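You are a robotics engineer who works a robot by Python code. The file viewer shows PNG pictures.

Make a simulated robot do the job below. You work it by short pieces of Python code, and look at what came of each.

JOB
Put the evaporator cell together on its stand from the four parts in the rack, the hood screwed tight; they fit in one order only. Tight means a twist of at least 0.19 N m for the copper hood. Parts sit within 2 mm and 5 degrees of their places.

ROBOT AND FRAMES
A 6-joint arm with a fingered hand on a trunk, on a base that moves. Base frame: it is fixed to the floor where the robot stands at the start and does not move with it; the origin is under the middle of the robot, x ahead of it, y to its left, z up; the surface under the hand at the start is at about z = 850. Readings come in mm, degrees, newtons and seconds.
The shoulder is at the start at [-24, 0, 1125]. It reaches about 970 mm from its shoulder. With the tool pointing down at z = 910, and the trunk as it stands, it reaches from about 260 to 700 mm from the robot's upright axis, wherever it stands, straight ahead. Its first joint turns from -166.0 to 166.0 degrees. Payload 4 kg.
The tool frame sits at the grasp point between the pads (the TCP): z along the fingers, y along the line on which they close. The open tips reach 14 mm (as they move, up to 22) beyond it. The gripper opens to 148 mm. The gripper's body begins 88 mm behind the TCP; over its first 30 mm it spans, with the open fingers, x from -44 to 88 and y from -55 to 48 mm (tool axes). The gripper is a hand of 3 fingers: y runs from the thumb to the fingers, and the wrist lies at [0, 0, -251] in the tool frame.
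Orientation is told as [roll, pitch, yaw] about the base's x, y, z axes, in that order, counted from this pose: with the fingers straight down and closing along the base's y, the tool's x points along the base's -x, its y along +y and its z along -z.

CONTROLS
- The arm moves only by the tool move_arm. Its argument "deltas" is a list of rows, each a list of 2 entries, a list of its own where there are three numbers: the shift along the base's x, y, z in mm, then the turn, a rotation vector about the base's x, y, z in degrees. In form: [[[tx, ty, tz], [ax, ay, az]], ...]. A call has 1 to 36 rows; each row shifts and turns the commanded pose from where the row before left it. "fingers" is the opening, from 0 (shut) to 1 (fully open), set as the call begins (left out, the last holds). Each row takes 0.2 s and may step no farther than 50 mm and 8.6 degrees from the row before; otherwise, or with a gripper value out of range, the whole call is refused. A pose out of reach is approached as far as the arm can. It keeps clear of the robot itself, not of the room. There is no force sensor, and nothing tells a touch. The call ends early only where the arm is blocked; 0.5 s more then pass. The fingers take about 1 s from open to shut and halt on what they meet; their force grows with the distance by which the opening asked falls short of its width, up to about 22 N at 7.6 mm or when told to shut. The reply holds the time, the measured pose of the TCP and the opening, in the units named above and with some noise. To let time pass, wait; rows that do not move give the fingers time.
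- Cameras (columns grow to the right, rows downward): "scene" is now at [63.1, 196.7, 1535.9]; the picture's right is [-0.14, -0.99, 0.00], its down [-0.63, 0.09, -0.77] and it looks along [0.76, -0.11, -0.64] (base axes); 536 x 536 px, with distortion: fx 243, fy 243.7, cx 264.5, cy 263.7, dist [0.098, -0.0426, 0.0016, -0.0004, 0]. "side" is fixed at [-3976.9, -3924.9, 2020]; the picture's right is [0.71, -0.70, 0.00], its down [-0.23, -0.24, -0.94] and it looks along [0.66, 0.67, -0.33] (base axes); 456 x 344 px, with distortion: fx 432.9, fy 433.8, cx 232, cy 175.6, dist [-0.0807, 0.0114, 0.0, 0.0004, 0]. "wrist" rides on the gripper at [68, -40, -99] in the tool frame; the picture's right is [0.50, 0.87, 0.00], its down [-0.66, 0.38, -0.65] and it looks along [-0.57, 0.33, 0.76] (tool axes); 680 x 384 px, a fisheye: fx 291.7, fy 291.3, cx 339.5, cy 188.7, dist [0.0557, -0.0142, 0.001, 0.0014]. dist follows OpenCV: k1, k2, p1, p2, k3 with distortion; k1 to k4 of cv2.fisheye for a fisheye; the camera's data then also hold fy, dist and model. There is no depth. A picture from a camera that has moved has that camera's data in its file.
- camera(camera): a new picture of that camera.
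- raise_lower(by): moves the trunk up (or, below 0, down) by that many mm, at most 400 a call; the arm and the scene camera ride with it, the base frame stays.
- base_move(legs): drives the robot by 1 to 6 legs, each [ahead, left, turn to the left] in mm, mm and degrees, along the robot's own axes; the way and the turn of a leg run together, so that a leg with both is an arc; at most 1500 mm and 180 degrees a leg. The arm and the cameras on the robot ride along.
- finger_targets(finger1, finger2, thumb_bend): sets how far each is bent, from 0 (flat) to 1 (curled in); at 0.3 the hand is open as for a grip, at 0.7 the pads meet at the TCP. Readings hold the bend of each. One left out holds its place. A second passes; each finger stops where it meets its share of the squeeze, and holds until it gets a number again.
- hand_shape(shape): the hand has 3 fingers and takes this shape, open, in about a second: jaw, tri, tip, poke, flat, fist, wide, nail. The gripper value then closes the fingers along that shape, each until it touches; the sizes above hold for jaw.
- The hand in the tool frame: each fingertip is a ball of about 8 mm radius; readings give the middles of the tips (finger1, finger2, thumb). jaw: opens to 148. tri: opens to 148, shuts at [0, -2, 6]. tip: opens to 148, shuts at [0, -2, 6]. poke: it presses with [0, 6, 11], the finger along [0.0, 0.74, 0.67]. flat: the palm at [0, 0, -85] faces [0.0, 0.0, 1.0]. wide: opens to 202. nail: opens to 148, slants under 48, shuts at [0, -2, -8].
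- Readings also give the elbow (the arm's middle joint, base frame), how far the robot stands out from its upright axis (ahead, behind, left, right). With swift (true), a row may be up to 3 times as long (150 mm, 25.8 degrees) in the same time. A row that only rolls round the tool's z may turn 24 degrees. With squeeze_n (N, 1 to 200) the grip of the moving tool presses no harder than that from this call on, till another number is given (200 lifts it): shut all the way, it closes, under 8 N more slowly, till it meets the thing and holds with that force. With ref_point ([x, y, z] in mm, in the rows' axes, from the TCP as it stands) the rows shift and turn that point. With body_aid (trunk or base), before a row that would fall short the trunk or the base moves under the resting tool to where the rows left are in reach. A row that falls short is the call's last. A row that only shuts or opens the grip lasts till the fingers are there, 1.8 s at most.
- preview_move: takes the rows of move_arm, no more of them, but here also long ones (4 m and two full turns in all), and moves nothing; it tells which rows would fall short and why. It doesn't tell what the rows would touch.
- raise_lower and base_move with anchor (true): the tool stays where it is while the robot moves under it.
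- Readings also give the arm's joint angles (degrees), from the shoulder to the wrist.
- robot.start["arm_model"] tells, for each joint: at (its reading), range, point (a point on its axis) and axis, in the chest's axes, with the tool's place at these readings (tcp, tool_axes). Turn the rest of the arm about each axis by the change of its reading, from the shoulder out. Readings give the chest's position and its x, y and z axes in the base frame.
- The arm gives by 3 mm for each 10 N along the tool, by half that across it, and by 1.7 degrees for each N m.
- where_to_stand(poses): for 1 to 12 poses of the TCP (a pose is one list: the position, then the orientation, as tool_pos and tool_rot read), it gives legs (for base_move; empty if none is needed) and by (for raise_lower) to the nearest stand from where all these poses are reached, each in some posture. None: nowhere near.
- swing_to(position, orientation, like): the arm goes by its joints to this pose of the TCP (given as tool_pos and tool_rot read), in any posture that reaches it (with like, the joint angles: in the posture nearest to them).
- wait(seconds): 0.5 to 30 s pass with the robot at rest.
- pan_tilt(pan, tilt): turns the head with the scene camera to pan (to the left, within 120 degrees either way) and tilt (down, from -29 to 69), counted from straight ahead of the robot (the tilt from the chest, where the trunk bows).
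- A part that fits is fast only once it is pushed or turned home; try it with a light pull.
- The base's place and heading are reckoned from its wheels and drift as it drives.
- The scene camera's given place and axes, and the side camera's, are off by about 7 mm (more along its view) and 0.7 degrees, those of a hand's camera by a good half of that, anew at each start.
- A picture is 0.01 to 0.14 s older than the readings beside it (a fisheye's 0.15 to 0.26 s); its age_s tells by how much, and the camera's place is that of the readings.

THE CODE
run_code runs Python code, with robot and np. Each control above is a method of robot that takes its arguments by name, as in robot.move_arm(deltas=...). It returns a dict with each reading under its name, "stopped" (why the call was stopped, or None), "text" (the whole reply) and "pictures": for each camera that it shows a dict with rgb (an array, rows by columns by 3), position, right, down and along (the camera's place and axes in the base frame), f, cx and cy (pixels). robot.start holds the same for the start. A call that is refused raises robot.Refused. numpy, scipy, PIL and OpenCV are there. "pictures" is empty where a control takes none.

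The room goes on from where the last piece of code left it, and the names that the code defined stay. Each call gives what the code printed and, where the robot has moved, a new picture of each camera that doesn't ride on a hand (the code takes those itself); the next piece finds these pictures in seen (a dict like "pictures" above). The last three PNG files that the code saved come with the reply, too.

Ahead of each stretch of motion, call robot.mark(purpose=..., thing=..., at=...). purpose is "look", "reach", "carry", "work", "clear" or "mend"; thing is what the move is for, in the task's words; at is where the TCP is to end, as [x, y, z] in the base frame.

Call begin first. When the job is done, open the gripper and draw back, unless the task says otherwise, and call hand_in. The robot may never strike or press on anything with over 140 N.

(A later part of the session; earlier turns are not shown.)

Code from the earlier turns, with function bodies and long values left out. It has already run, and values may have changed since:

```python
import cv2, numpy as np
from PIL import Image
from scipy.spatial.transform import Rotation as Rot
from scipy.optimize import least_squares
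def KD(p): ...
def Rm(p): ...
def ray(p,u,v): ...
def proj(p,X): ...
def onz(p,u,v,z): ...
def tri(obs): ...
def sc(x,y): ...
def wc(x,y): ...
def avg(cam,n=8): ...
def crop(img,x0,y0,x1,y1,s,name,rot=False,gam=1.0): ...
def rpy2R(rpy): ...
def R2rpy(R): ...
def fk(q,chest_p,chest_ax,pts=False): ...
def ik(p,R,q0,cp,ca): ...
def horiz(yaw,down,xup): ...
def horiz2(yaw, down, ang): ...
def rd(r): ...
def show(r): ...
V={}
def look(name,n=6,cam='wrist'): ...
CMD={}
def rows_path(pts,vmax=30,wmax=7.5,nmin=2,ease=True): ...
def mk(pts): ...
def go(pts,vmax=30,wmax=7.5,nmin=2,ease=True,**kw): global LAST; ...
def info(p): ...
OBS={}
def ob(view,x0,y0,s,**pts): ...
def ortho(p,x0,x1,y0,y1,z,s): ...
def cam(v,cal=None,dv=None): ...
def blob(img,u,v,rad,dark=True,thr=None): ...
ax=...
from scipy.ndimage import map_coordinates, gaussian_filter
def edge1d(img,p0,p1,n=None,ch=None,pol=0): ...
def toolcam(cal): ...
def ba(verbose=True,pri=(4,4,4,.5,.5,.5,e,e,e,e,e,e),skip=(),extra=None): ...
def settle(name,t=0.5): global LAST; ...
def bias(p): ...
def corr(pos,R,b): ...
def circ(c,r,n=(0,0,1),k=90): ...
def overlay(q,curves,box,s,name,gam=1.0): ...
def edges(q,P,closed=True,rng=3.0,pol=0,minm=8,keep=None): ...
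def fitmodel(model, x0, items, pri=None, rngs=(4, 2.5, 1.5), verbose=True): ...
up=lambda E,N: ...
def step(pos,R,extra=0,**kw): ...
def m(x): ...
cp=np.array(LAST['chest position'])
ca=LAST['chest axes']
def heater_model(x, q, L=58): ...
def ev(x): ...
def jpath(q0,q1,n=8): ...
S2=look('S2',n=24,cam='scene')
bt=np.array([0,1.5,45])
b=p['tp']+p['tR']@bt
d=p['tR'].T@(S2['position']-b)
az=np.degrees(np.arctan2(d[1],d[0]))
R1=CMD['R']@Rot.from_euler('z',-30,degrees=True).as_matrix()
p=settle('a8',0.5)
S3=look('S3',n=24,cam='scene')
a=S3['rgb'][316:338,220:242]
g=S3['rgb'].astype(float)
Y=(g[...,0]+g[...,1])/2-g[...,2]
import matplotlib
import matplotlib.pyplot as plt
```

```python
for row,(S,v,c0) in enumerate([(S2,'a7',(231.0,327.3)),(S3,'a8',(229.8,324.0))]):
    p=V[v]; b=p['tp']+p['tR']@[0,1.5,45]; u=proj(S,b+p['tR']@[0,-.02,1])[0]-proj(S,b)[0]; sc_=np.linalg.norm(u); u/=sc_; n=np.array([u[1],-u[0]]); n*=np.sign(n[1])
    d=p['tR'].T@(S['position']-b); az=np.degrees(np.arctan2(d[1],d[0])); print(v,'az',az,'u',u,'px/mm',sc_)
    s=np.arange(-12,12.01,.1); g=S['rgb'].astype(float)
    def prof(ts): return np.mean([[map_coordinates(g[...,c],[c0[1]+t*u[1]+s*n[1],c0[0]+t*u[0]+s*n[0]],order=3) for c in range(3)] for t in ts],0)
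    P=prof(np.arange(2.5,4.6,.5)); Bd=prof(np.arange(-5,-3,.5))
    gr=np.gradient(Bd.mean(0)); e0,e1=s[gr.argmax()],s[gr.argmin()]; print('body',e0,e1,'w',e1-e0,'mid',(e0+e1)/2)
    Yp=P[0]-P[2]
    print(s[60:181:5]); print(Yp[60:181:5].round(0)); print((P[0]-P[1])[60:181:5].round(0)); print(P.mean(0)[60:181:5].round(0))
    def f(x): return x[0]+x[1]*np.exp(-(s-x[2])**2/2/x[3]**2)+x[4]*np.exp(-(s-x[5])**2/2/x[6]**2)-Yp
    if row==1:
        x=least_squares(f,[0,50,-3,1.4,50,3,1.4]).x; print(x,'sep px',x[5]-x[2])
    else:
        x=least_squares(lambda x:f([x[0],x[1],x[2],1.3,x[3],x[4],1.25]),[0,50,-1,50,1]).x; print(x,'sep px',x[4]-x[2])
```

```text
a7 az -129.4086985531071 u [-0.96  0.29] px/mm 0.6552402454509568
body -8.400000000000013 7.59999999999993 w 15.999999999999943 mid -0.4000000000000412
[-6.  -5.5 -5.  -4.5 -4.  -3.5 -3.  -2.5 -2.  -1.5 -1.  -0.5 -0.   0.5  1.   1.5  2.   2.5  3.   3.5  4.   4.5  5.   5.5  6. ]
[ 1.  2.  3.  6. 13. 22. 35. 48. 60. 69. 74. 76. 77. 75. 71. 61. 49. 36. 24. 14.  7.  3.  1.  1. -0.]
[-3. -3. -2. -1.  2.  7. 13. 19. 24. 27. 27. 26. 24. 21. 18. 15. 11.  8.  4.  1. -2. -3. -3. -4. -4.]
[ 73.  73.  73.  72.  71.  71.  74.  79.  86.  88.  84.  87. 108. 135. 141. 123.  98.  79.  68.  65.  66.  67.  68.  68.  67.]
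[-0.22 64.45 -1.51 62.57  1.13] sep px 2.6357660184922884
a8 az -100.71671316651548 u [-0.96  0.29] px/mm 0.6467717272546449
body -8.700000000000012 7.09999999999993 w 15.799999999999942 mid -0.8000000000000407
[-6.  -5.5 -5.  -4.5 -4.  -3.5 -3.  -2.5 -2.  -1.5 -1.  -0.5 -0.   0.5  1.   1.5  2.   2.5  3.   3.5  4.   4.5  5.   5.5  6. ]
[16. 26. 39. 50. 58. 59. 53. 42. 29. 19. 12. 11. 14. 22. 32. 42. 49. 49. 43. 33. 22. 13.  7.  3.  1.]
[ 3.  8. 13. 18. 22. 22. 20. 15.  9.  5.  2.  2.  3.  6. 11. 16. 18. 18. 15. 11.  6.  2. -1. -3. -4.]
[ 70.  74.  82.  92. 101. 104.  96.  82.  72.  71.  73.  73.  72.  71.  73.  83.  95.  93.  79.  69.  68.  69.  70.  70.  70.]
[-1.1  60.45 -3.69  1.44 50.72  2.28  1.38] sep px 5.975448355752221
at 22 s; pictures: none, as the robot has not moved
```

```python
PIN_AZ=-149.2
def qnow(): return np.array(LAST['joint angles'],float)
def to_by_joints(pos,R,n=8,q0=None):
    R=R if np.ndim(R)==2 else rpy2R(R)
    qa,_=ik(CMD['p'],CMD['R'],qnow(),cp,ca); qb,er=ik(np.array(pos,float),R,qa if q0 is None else q0,cp,ca); print('q',qa.round(0),'->',qb.round(0),round(er,2))
    pts=jpath(qa,qb,n); pts[-1]=(np.array(pos,float),R); return pts
pts=to_by_joints([505,105,1075],[0,0,-48],q0=[-10,15,0,100,0,60,-30])
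for p,R in pts: print(p.round(0),R[:,2])
robot.mark(purpose='carry',thing='heater',at=[542,89,972])
r=go(pts,vmax=40,wmax=8)
p=settle('b1',0.6)
crop(p['rgb'],0,0,680,384,2,'a.png')
```

```text
q [ 14.  12.   0. 122.  70. 109.   9.] -> [-13.  14.   0.  97.  -2.  61. -28.] 0.0
[ 350.  159. 1192.] [-0.34  0.93 -0.16]
[ 346.  159. 1157.] [-0.42  0.84 -0.35]
[ 349.  151. 1124.] [-0.46  0.71 -0.53]
[ 362.  138. 1097.] [-0.46  0.56 -0.69]
[ 385.  124. 1077.] [-0.41  0.4  -0.82]
[ 418.  112. 1066.] [-0.31  0.25 -0.92]
[ 459.  104. 1065.] [-0.17  0.11 -0.98]
[ 505.  105. 1075.] [ 0.  0. -1.]
t 25.8 pos [502.9, 105.2, 1076.7] rot [-0.3, 0.1, -48.0] w 19.9 stop None q [-13.2, 14.0, 0.0, 97.4, -2.0, 61.4, -28.1] bend [0.65, 0.65, 0.65]
   rows 18 err [-2.1  0.2  1.7] [-0.13  0.29  0.  ]
b1 tp [ 503.63  106.13 1076.2 ] rpy [ -0.03   0.06 -47.94] vs cmd [-1.37  1.13  1.2 ] [0.03 0.07 0.06]
at 26 s; pictures: scene, side, a.png
```

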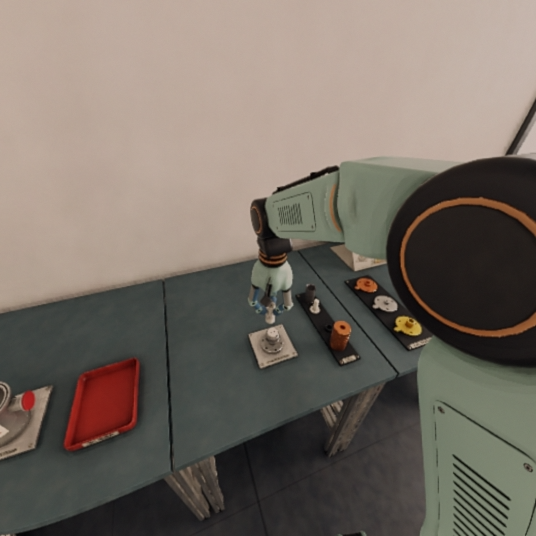

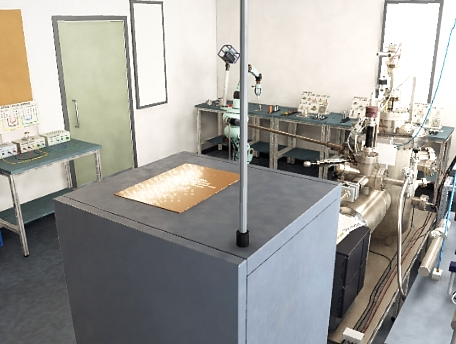

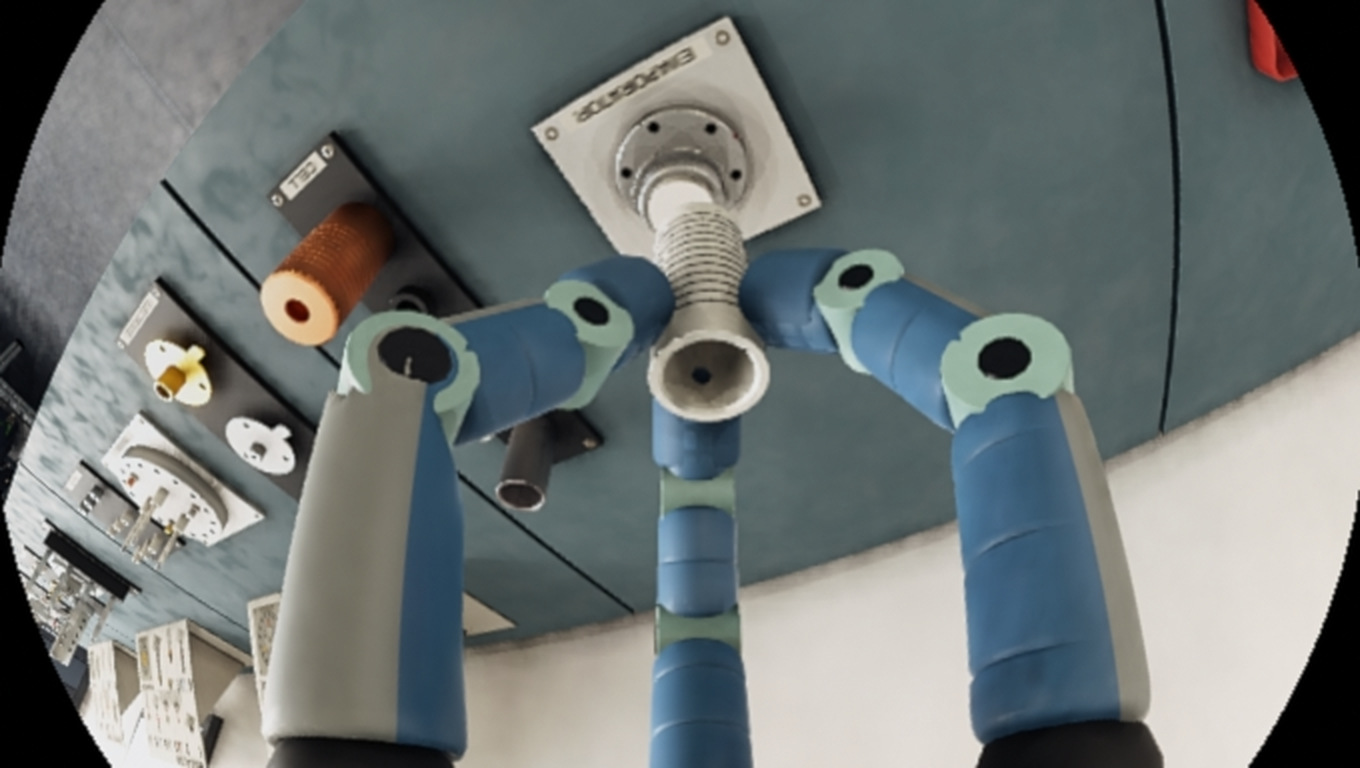

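```python
def obb(view,rad,dark=True,**pts):
    for k,(u,v) in pts.items():
        uv,ax=blob(V[view]['rgb'],u,v,rad,dark); OBS.setdefault(k,{})[view]=uv; print(view,k,np.round(uv,2),np.round(ax,1))
crop(V['b1']['rgb'],255,0,425,130,7,'b.png')
obb('b1',4,f1=(313,86.5),f2=(326.3,63.5),f3=(355,64),f4=(367.7,87))
r=go([([546,88,1022],[0,0,-48])],vmax=20)
p=settle('b2',0.6); p=look('b2',n=14)
crop(p['rgb'],300,20,400,130,10,'a.png')
crop(p['rgb'],0,0,680,384,2,'c.png')
```

```text
b1 f1 [312.81  86.06] [4.6 5. ]
b1 f2 [326.39  63.28] [4.8 5.2]
b1 f3 [354.94  63.89] [4.7 5.2]
b1 f4 [367.46  86.97] [4.5 5.1]
t 27.8 pos [544.7, 86.9, 1023.2] rot [-0.1, -0.1, -47.9] w 19.9 stop None q [-10.1, 22.4, 0.0, 93.5, -1.7, 56.6, -31.2] bend [0.65, 0.65, 0.65]
   rows 5 err [-1.3 -1.1  1.2] [-0.14  0.01  0.1 ]
b2 tp [ 543.9    88.42 1020.28] rpy [  0.02  -0.14 -48.02] vs cmd [-2.1   0.42 -1.72] [-0.09 -0.1  -0.02]
at 28 s; pictures: scene, side, b.png, a.png, c.png
```

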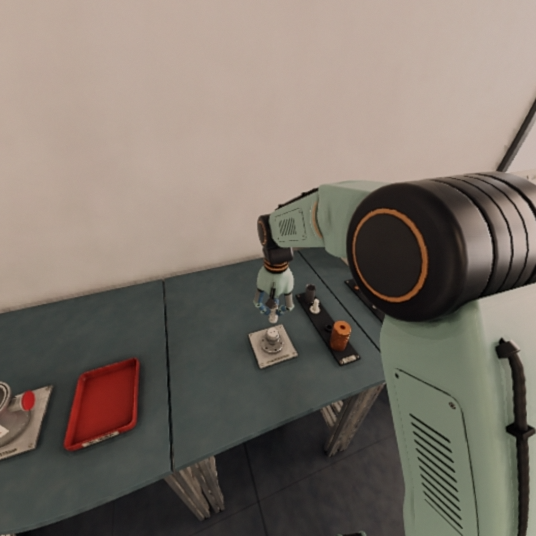

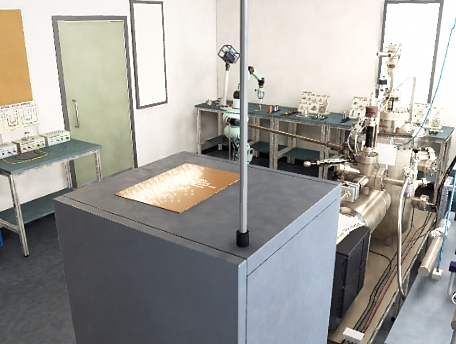

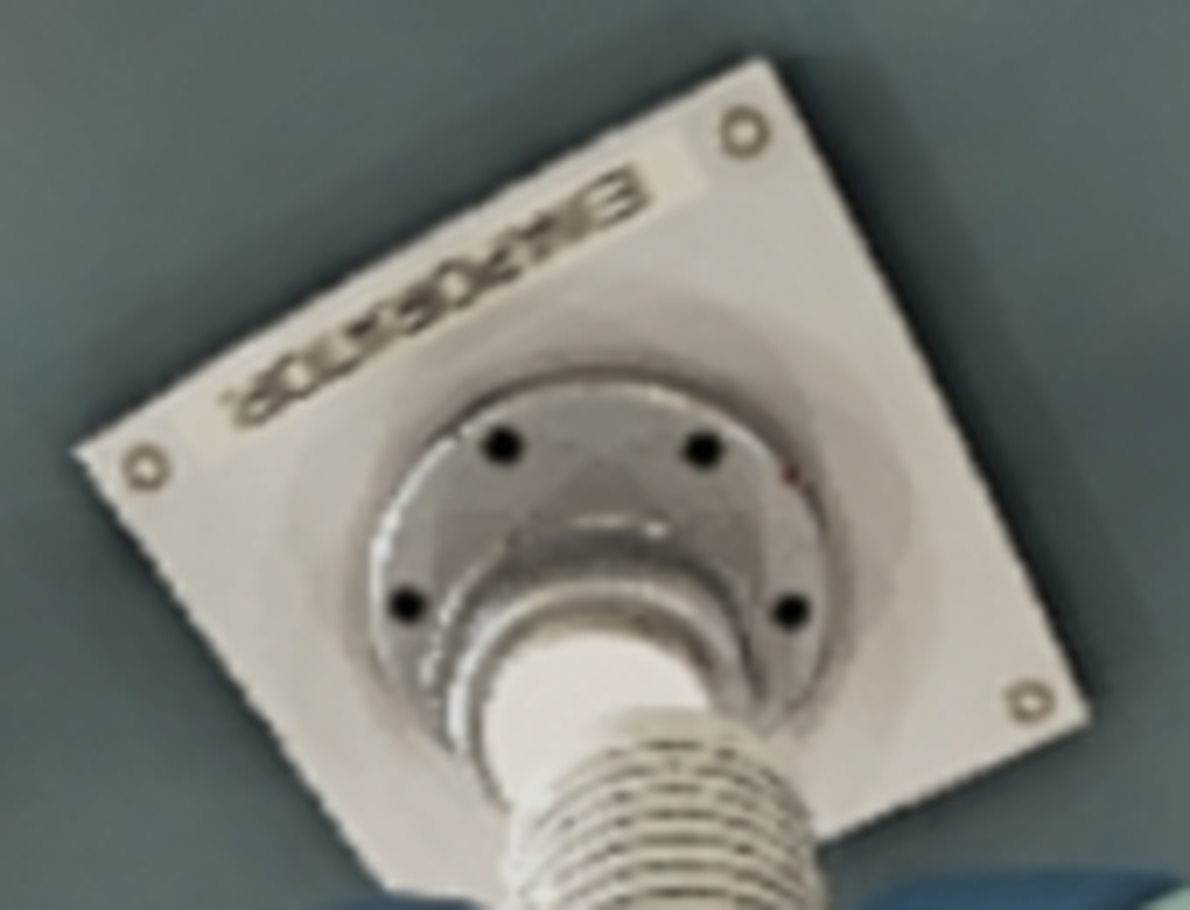

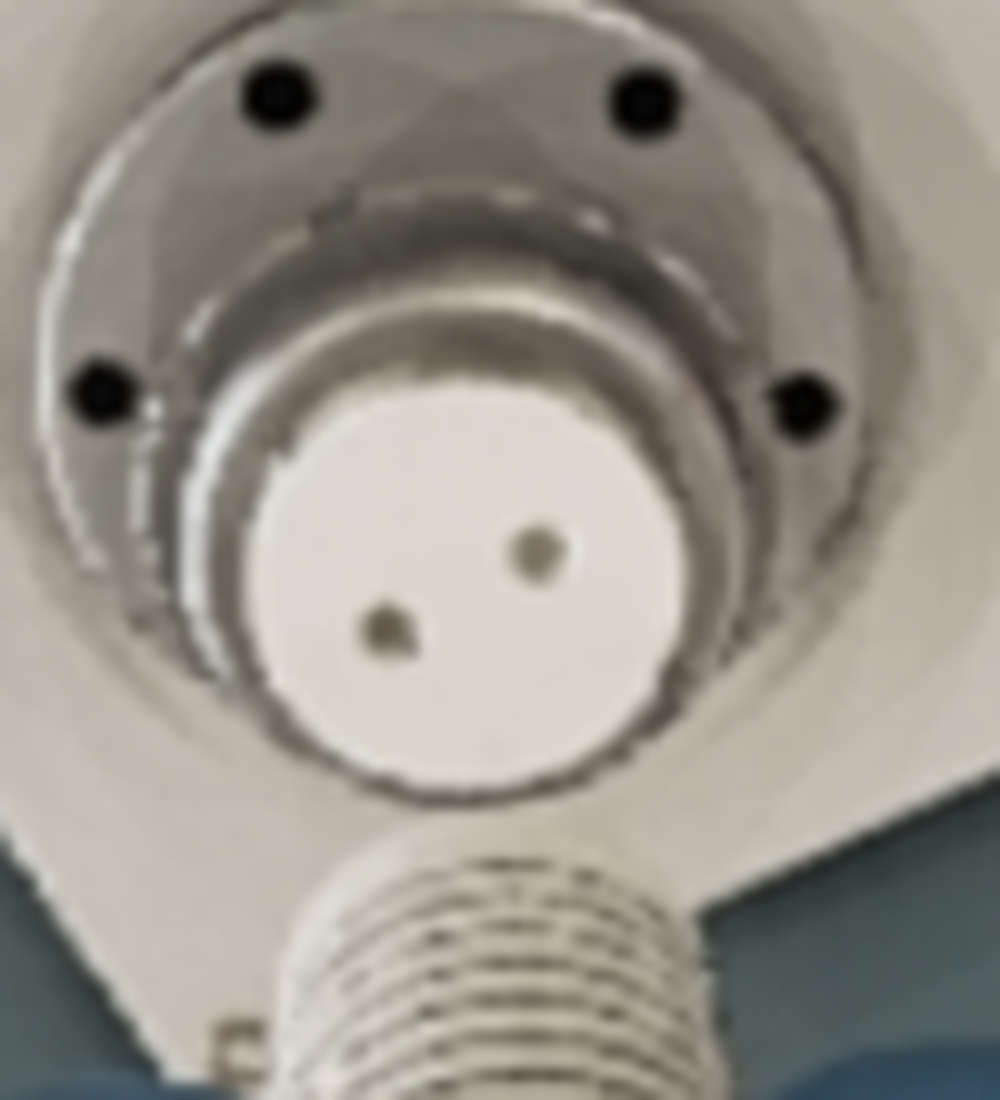

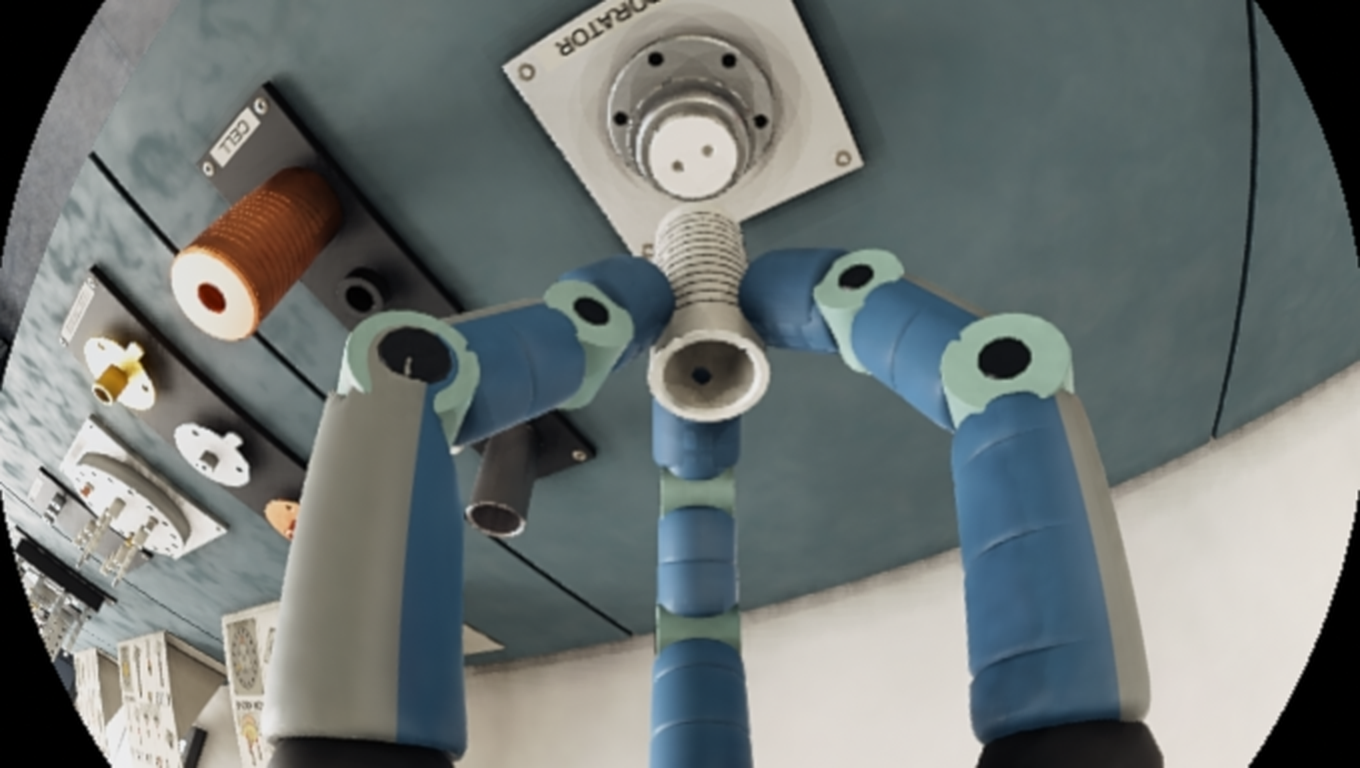

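```python
obb('b2',6,f1=(310,59),f2=(327.4,29.2),f3=(364,29.8),f4=(380,60),h1=(338.3,82.7),h2=(353.2,74.8))
ob('b1',255,0,7,ps1=(145,468),ps2=(744,132),ps4=(1030,701))
for v,box,nm in(('b2',(75,25,305,275),'a.png'),('b1',(115,55,315,265),'b.png')): crop(V[v]['rgb'],*box,5,nm)
crop(V['b2']['rgb'],245,15,440,135,6,'c.png')
```

```text
b2 f1 [309.95  58.92] [6.6 7. ]
b2 f2 [327.44  29.16] [6.8 7.5]
b2 f3 [363.98  29.87] [7.  7.1]
b2 f4 [379.78  60.2 ] [6.3 6.7]
b2 h1 [338.4   82.68] [4.5 5.4]
b2 h2 [353.24  74.91] [4.7 5.2]
at 28 s; pictures: a.png, b.png, c.png
```

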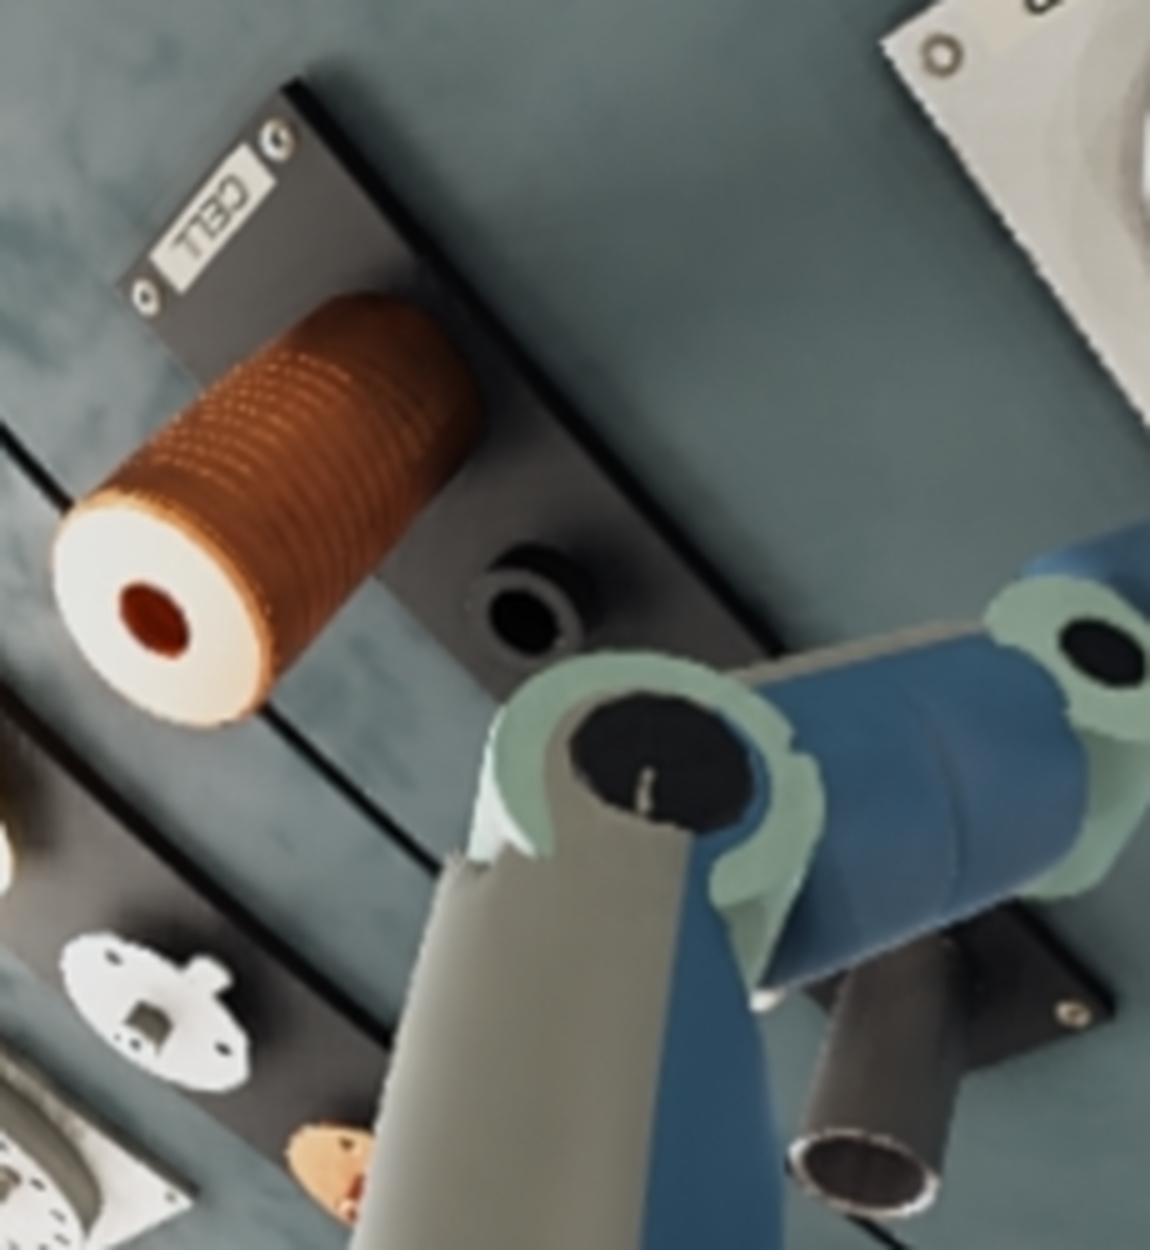

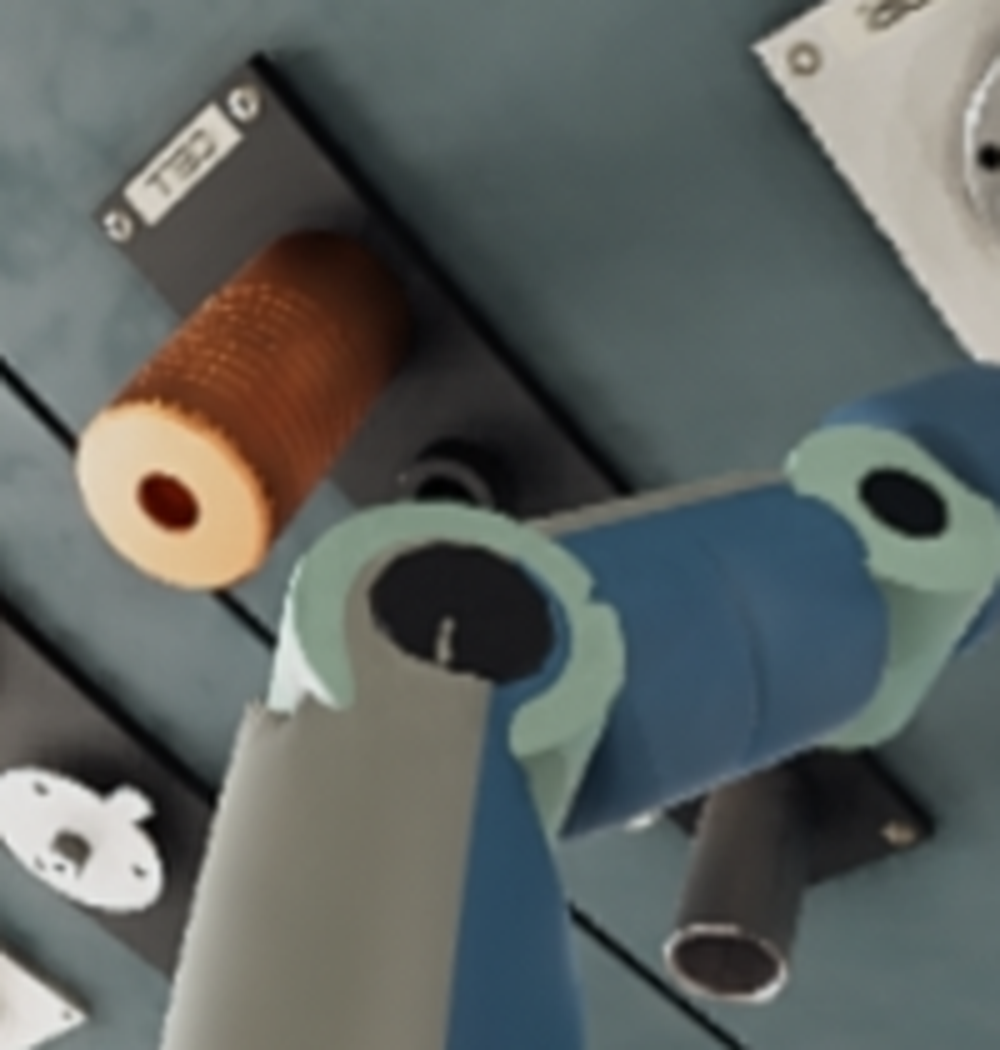

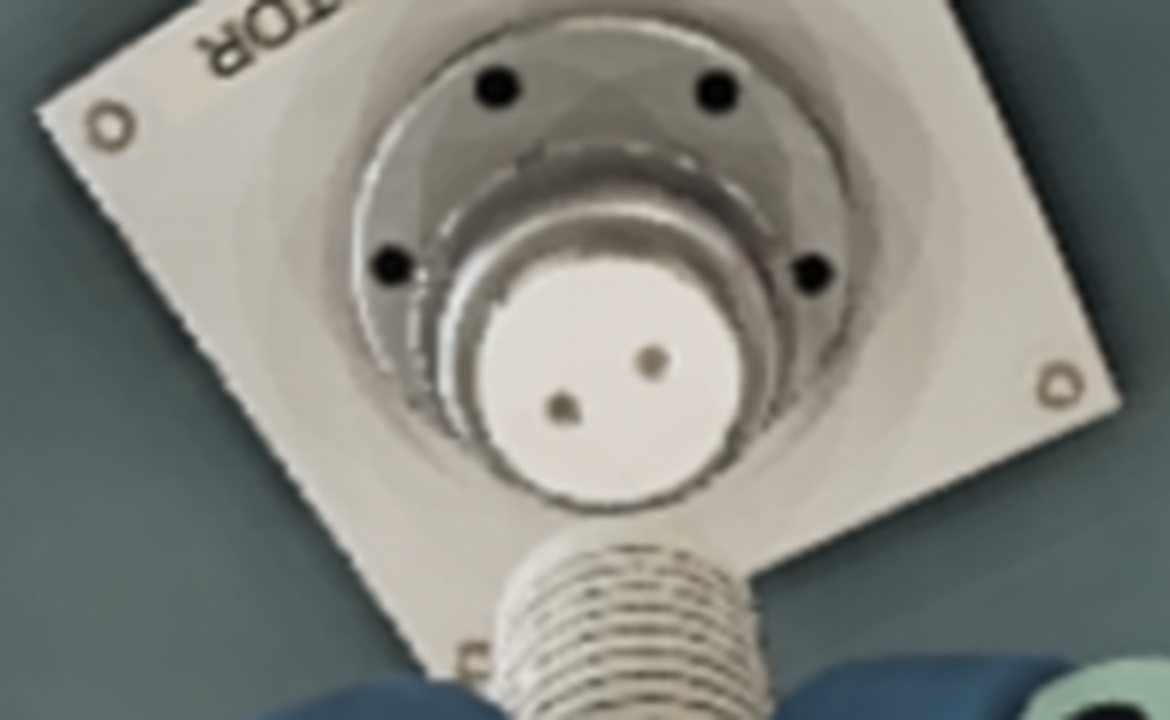

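```python
ob('b2',75,25,5,rs2=(278,138),rs1=(146,298),rs4=(1073,1012),hood=(154,620),shl=(864,1171),w1=(113,958),w2=(223,1049),w3=(135,1044),ring=(525,617))
ob('b1',115,55,5,rs2=(244,102),rs1=(117,225),rs4=(899,831),hood=(167,502),shl=(726,963),w1=(41,789),w2=(139,871))
ob('b2',245,15,6,ps1=(111,126),ps4=(1058,385))
ob('a6',200,0,4,rs2=(64,488),crt=(1116,133),w1=(989,1002),w3=(1087,1029),y1=(689,1108),y2=(828,1061))
ob('a6',300,20,9,ring=(415,555))
ob('a4',200,60,4,hood=(108,779)); ob('a4',300,70,7,heat=(318,797))
PVD=(.8,.08,.08); PV={'a1':(1.5,.15,2),'a2':(1.5,.15,2)}
CAL,PX,DV=ba()
c=np.mean([PX['h1'],PX['h2']],0); d=PX['h2']-PX['h1']; print('socket',c,np.linalg.norm(d),np.degrees(np.arctan2(d[1],d[0])))
fc=(PX['f1']+PX['f4'])/2; d=PX['f4']-PX['f1']; print('flange',fc,np.linalg.norm(d),np.degrees(np.arctan2(d[1],d[0])))
d=PX['ps2']-PX['ps1']; print('plate',(PX['ps1']+PX['ps4'])/2,np.linalg.norm(d),np.degrees(np.arctan2(d[1],d[0])))
```

```text
2 cost 33559.1 cal [-6.81 -2.64  0.13 -0.23  0.03 -0.78 -0.    0.    0.   -0.    0.    0.  ] 
 sd [0.52 0.62 3.99 0.06 0.08 0.21 0.   0.   0.   0.   0.   0.  ] rms px 3.2505836052142993 finger [ 0.34  0.07  0.23  0.23  0.1  -0.41 -0.51 -0.41]
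   a0 [-0.67  1.12  2.43  0.32  0.24 -0.17]
   a1 [0.37 1.26 4.37 0.06 0.7  0.56]
   a2 [ 0.27  1.58  0.65 -0.19  0.25  1.47]
   a3 [ 0.39  0.75 -0.38  0.12  0.09  0.04]
   a4 [-0.99 -0.02 -0.36 -0.   -0.02 -0.01]
   a6 [ 0.31  0.66 -0.82  0.03  0.06  0.1 ]
   b1 [-0.32 -1.95 -2.28 -0.12 -0.09  0.05]
   b2 [ 1.09 -1.37 -0.02 -0.02 -0.22  0.01]
rs1 [ 466.2  -155.47  865.2 ] [0.51 0.53 4.08] {'a1': [0.5, 1.5], 'a0': [-0.6, 0.7], 'a2': [-0.3, 0.2], 'b2': [-0.7, -1.4], 'b1': [-0.0, -0.8]}
rs4 [728.92 -43.62 865.18] [0.84 0.95 4.08] {'a1': [0.1, -0.2], 'a0': [0.1, 0.2], 'b2': [0.1, -0.1], 'b1': [-0.4, 0.3]}
hood [ 512.98 -112.33  948.3 ] [0.39 0.45 4.04] {'a1': [0.1, 0.8], 'a0': [-0.2, 0.0], 'a3': [-0.1, 0.1], 'b2': [-0.3, -0.6], 'b1': [0.2, -0.1], 'a4': [-0.0, -0.1]}
heat [ 569.44 -105.26  932.78] [0.38 0.53 4.05] {'a1': [0.0, -0.0], 'a0': [-0.1, 0.2], 'a2': [-0.2, -0.0], 'a3': [0.1, -0.2], 'a4': [-0.0, 0.1]}
crt [656.67 -87.23 908.99] [2.32 2.15 6.88] {'a3': [0.1, -0.0], 'a6': [-0.1, 0.0]}
shl [703.02 -78.02 929.01] [0.75 0.89 4.08] {'a1': [0.1, -0.4], 'a0': [-0.2, -0.2], 'a3': [0.1, -0.1], 'b2': [0.1, 0.4], 'b1': [-0.3, -0.1]}
ps1 [498.32  30.57 869.92] [0.62 0.49 4.1 ] {'a1': [-0.0, 0.8], 'a0': [-0.0, 0.9], 'b1': [-0.0, 0.2], 'b2': [-0.5, -1.1]}
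ps4 [576.73 150.21 869.99] [1.07 0.73 4.1 ] {'a1': [-0.5, -0.3], 'a0': [-0.3, 0.1], 'b1': [-0.4, 0.6], 'b2': [0.7, -0.5]}
f1 [544.08  64.43 864.76] [0.75 0.53 4.1 ] {'a1': [-11.0, -15.4], 'a0': [0.9, -12.1], 'b1': [6.8, 6.6], 'b2': [9.0, 9.2]}
f2 [521.41  78.6  862.96] [0.78 0.55 4.1 ] {'a1': [5.0, -11.6], 'a0': [7.9, -4.5], 'b1': [-1.0, 6.8], 'b2': [-1.2, 9.9]}
f3 [520.43 107.   862.64] [0.87 0.61 4.1 ] {'a1': [9.0, 5.8], 'a0': [3.4, 5.7], 'b1': [-4.5, -2.1], 'b2': [-5.9, -1.5]}
f4 [542.02 120.07 864.07] [0.93 0.64 4.1 ] {'a1': [-3.6, 17.3], 'a0': [-8.5, 7.0], 'b1': [0.0, -9.8], 'b2': [-0.2, -12.0]}
h1 [538.76  83.93 931.35] [0.8  0.56 4.07] {'a1': [-0.0, 0.0], 'a0': [-0.0, 0.4], 'b2': [-0.1, -0.1]}
h2 [536.31  95.04 931.38] [0.84 0.58 4.07] {'a1': [-0.3, -0.1], 'a0': [-0.1, 0.6], 'b2': [0.1, -0.2]}
rs2 [ 455.38 -100.85  865.22] [0.46 0.47 4.08] {'a0': [-1.1, 0.9], 'a2': [0.4, -0.1], 'a3': [0.1, 0.3], 'b2': [-0.3, -0.9], 'b1': [0.2, -0.5], 'a6': [-0.1, 0.1]}
ps2 [476.85 130.1  869.97] [0.93 0.71 4.1 ] {'a0': [-0.8, 0.5], 'b1': [0.0, -0.6]}
es1 [ 474.49 -334.18  857.06] [1.05 1.65 4.29] {'a2': [0.2, -0.1], 'a1': [-0.1, -0.1]}
es2 [ 495.81 -437.42  857.04] [1.39 2.26 4.29] {'a2': [-0.3, 0.3], 'a1': [0.3, 0.0]}
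es3 [ 785.86 -267.94  857.06] [1.71 1.8  4.29] {'a2': [-0.1, -0.3], 'a1': [-0.0, 0.3]}
es4 [ 806.63 -371.12  857.06] [1.97 2.35 4.29] {'a2': [-0.2, -0.4], 'a1': [-0.1, 0.5]}
w1 [ 617.84 -337.97  872.08] [1.   1.51 4.16] {'a2': [0.4, 0.4], 'a3': [0.7, -0.4], 'b2': [-0.5, -0.9], 'b1': [-0.6, -0.7], 'a6': [0.1, -0.1]}
w2 [ 665.9  -328.97  871.95] [1.04 1.53 4.16] {'a2': [0.2, 0.4], 'a1': [0.7, 1.1], 'a3': [-1.0, 0.1], 'b2': [0.0, -0.1], 'b1': [-0.5, -0.1]}
w3 [ 644.77 -347.96  883.79] [1.12 1.75 4.19] {'a2': [0.2, 0.2], 'a1': [-0.0, 0.6], 'b2': [-0.3, -0.5], 'a6': [-0.3, -0.3]}
w4 [ 649.09 -375.02  872.01] [1.2  1.7  4.16] {'a2': [-0.1, 0.0], 'a1': [0.1, 0.0]}
o1 [ 764.14 -307.75  871.63] [2.19 2.38 4.49] {'a2': [-0.0, -0.0], 'a1': [0.0, 0.0]}
y1 [ 517.   -361.59  870.49] [1.09 1.66 4.22] {'a2': [-0.3, -0.3], 'a1': [0.1, 0.1], 'a6': [0.3, 0.2]}
y2 [ 565.18 -351.22  870.8 ] [1.04 2.75 4.45] {'a2': [0.0, -0.2], 'a6': [0.1, 0.2]}
ring [ 569.47 -105.82  873.72] [0.42 0.66 4.12] {'b2': [-0.2, -0.0], 'a6': [0.1, -0.1]}
socket [537.53  89.48 931.37] 11.373023367422473 102.44159368293873
flange [543.05  92.25 864.41] 55.68507806497997 92.12553691058548
plate [537.52  90.39 869.96] 101.82295687026568 102.17129271513399
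at 28 s; pictures: none, as the robot has not moved
```

```python
for v in('b1','b2'):
    l=[OBS['f%d'%i].pop(v) for i in(1,2,3,4)]
    for i,uv in zip((2,3,4,5),l): OBS.setdefault('f%d'%i,{})[v]=uv
CAL,PX,DV=ba()
c=np.mean([PX['h1'],PX['h2']],0); d=PX['h2']-PX['h1']; print('socket',c,np.linalg.norm(d),np.degrees(np.arctan2(d[1],d[0])))
fc=(PX['f2']+PX['f5'])/2; d=PX['f5']-PX['f2']; print('flange',fc,np.linalg.norm(d),np.degrees(np.arctan2(d[1],d[0])))
d=PX['ps2']-PX['ps1']; print('plate',(PX['ps1']+PX['ps4'])/2,np.linalg.norm(d),np.degrees(np.arctan2(d[1],d[0])))
```

```text
2 cost 118.4 cal [-5.3  -2.19 -0.25 -0.28 -0.34 -0.4   0.   -0.   -0.   -0.    0.   -0.  ] 
 sd [0.52 0.62 3.99 0.06 0.08 0.21 0.   0.   0.   0.   0.   0.  ] rms px 0.16591971911121392 finger [ 0.19  0.04  0.3   0.37  0.24 -0.3  -0.18 -0.05]
   a0 [-1.47  0.9  -0.25  0.05  0.03  0.02]
   a1 [-0.08 -0.1   1.74  0.01  0.21  0.9 ]
   a2 [-0.3   0.88  1.53 -0.03 -0.03  1.68]
   a3 [ 0.79  0.12  0.14  0.08  0.01 -0.02]
   a4 [-0.77 -0.76 -0.23 -0.   -0.03 -0.02]
   a6 [ 0.76  0.03 -0.35 -0.    0.01  0.02]
   b1 [-0.22 -0.54 -1.32 -0.05 -0.02  0.  ]
   b2 [ 1.02  0.01  1.08  0.01 -0.1   0.03]
rs1 [ 466.31 -156.5   865.03] [0.51 0.54 4.08] {'a1': [-0.0, -0.1], 'a0': [-0.1, 0.0], 'a2': [0.0, 0.2], 'b2': [-0.0, -0.2], 'b1': [0.3, 0.1]}
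rs4 [731.63 -45.47 865.  ] [0.84 0.96 4.08] {'a1': [0.0, -0.3], 'a0': [0.1, 0.2], 'b2': [0.0, 0.1], 'b1': [-0.2, 0.3]}
hood [ 512.75 -113.32  948.54] [0.39 0.45 4.04] {'a1': [-0.2, 0.3], 'a0': [0.1, -0.2], 'a3': [-0.2, 0.3], 'b2': [0.1, -0.1], 'b1': [0.3, 0.1], 'a4': [0.0, -0.1]}
heat [ 569.98 -106.59  932.6 ] [0.38 0.53 4.06] {'a1': [-0.0, -0.0], 'a0': [0.0, 0.1], 'a2': [-0.1, 0.1], 'a3': [0.1, -0.3], 'a4': [-0.0, 0.1]}
crt [658.35 -89.25 908.07] [2.3  2.21 6.9 ] {'a3': [-0.0, 0.0], 'a6': [0.0, -0.0]}
shl [704.22 -79.58 929.76] [0.74 0.89 4.08] {'a1': [0.1, -0.2], 'a0': [-0.1, -0.1], 'a3': [0.2, -0.1], 'b2': [-0.1, 0.2], 'b1': [-0.2, -0.3]}
ps1 [499.98  29.93 864.35] [0.62 0.49 4.11] {'a1': [-0.1, -0.0], 'a0': [0.1, -0.2], 'b1': [0.2, 0.0], 'b2': [-0.0, 0.1]}
ps4 [580.74 152.05 864.34] [1.08 0.73 4.11] {'a1': [0.0, -0.1], 'a0': [0.0, -0.0], 'b1': [-0.2, 0.1], 'b2': [0.1, 0.1]}
f1 [559.79  68.87 876.82] [0.81 0.6  4.1 ] {'a1': [-0.1, 0.0], 'a0': [0.1, 0.0]}
f2 [531.07  62.99 876.81] [0.73 0.52 4.1 ] {'a1': [0.2, -0.0], 'a0': [-0.1, -0.2], 'b1': [-0.0, -0.0], 'b2': [0.0, 0.1]}
f3 [511.68  84.93 876.81] [0.78 0.56 4.1 ] {'a1': [-0.0, -0.1], 'a0': [0.2, -0.1], 'b1': [-0.0, 0.1], 'b2': [0.0, 0.1]}
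f4 [520.79 112.69 876.82] [0.88 0.61 4.1 ] {'a1': [-0.0, 0.0], 'a0': [-0.2, 0.1], 'b1': [-0.0, -0.2], 'b2': [0.0, -0.0]}
h1 [541.4   84.74 925.74] [0.81 0.56 4.07] {'a1': [0.0, 0.2], 'a0': [0.1, -0.2], 'b2': [-0.0, -0.1]}
h2 [538.93  96.19 925.74] [0.84 0.58 4.07] {'a1': [-0.1, 0.1], 'a0': [0.1, 0.1], 'b2': [-0.0, -0.1]}
rs2 [ 454.98 -101.46  865.02] [0.46 0.47 4.08] {'a0': [0.0, 0.1], 'a2': [0.0, -0.4], 'a3': [0.3, 0.1], 'b2': [-0.2, 0.0], 'b1': [-0.0, -0.0], 'a6': [0.0, 0.0]}
ps2 [479.14 131.63 864.34] [0.94 0.71 4.11] {'a0': [-0.2, 0.3], 'b1': [-0.1, -0.2]}
es1 [ 475.44 -328.39  864.12] [1.02 1.58 4.27] {'a2': [0.3, 0.1], 'a1': [-0.1, -0.3]}
es2 [ 496.13 -429.91  864.1 ] [1.35 2.17 4.27] {'a2': [-0.1, 0.3], 'a1': [0.2, -0.2]}
es3 [ 782.44 -266.34  864.1 ] [1.67 1.76 4.27] {'a2': [-0.2, 0.1], 'a1': [0.2, 0.1]}
es4 [ 803.42 -368.82  864.11] [1.94 2.3  4.27] {'a2': [-0.1, -0.2], 'a1': [-0.0, 0.2]}
w1 [ 616.36 -337.56  875.67] [0.99 1.49 4.16] {'a2': [-0.1, 0.1], 'a3': [0.5, -0.3], 'b2': [-0.2, -0.4], 'b1': [-0.2, -0.2], 'a6': [-0.0, -0.1]}
w2 [ 664.56 -328.7   875.59] [1.03 1.5  4.16] {'a2': [-0.0, 0.1], 'a1': [0.2, 0.5], 'a3': [-0.8, 0.1], 'b2': [0.4, 0.3], 'b1': [0.0, 0.3]}
w3 [ 642.83 -345.59  888.67] [1.1  1.7  4.18] {'a2': [0.0, -0.1], 'a1': [-0.2, 0.2], 'b2': [0.1, 0.2], 'a6': [-0.2, -0.1]}
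w4 [ 648.66 -374.54  875.64] [1.2  1.68 4.16] {'a2': [0.3, -0.1], 'a1': [-0.2, -0.1]}
o1 [ 762.53 -307.17  876.8 ] [2.17 2.35 4.47] {'a2': [0.1, 0.1], 'a1': [-0.0, -0.2]}
y1 [ 516.89 -355.93  877.13] [1.06 1.58 4.2 ] {'a2': [-0.2, -0.2], 'a1': [0.1, 0.1], 'a6': [0.2, 0.1]}
y2 [ 564.23 -347.66  876.32] [1.02 2.6  4.41] {'a2': [0.0, -0.2], 'a6': [0.1, 0.2]}
ring [ 569.84 -107.57  872.82] [0.42 0.67 4.12] {'b2': [-0.1, -0.0], 'a6': [0.0, -0.1]}
f5 [549.56 118.43 876.82] [0.93 0.63 4.1 ] {'b1': [0.1, -0.1], 'b2': [-0.0, 0.1]}
socket [540.16  90.46 925.74] 11.715411014375483 102.17734968590071
flange [540.32  90.71 876.82] 58.44034709968202 71.55641571307882
plate [540.36  90.99 864.35] 103.82114186991714 101.58132432642302
at 28 s; pictures: none, as the robot has not moved
```

```python
ST=np.array([540.3,90.7,925.74]); ST_AZ=101.6
def camd(v): return cam(v,CAL,DV.get(v))
def tool_of(v):
    p=V[v]; d=DV.get(v,np.zeros(6)); return p['tp']+d[:3], Rot.from_rotvec(np.radians(d[3:])).as_matrix()@p['tR']
def incam(v):
    p=dict(V[v]); p.pop('lin',None); p['tp']=np.zeros(3); p['tR']=np.eye(3); return cam(p,CAL)
q4=camd('a4'); q3=camd('a3')
def m(x): return dict(o=circ(x[:3],x[3]),i=circ(x[:3],x[4]),b=circ([x[0],x[1],x[5]],x[3]))
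HE=fitmodel(m,[*PX['heat'],12,9.2,875],[(q,'o',-1,None) for q in(q3,q4)]+[(q,'i',1,None) for q in(q3,q4)]+[(q,'b',-1,up) for q in(q3,q4)])
HL=HE[2]-HE[5]; print('L',HL,'tool a4',tool_of('a4')[0])
def hm(x):
    n=np.array([x[3],x[4],1.]);n/=np.linalg.norm(n)
    return dict(o=circ(x[:3],HE[3],n),i=circ(x[:3],HE[4],n),b=circ(x[:3]+n*HL,HE[3],n))
for v in('a5','a6','a7','a8','b1','b2'):
    q=incam(v); pol=-1 if v in('a5','a6') else 0
    x=fitmodel(hm,[0,2.7,-12,0,-0.02],[(q,'o',0,None),(q,'i',1,None),(q,'b',pol,lambda E,N:N[:,1]<-0.2)],pri=[5,5,3,.2,.2],rngs=(3,2,1.5),verbose=False)
    n=np.array([x[3],x[4],1.]); print(v,x[:3],np.degrees(x[3:]),'bottom',x[:3]+n*HL)
HG=x
overlay(q,list(hm(x).values()),(305,85,395,220),8,'a.png')
crop(V['b2']['rgb'],305,85,395,220,8,'b.png',gam=2.0)
```

```text
fit [ 569.96 -106.77  933.1    11.95    9.36  875.57] sd [0.15 0.41 0.57 0.08 0.09 0.93] [('o', 88, 0.25), ('o', 90, 0.14), ('i', 90, 0.49), ('i', 87, 0.76), ('b', 27, 0.12), ('b', 28, 0.12)]
L 57.53378046439502 tool a4 [ 571.1  -108.68  920.46]
a5 [  1.39   1.52 -13.31] [-0.39 -1.23] bottom [ 0.99  0.28 44.23]
a6 [  0.81   1.78 -12.51] [-0.23 -1.01] bottom [ 0.58  0.77 45.02]
a7 [  0.83   1.66 -12.59] [-0.52 -0.22] bottom [ 0.31  1.44 44.95]
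a8 [  0.98   1.46 -12.81] [-0.93 -0.73] bottom [ 0.04  0.73 44.72]
b1 [  0.72   1.62 -13.04] [-0.42 -0.55] bottom [ 0.3   1.07 44.5 ]
b2 [  0.74   1.66 -12.99] [-0.11 -0.35] bottom [ 0.63  1.3  44.55]
at 28 s; pictures: a.png, b.png
```

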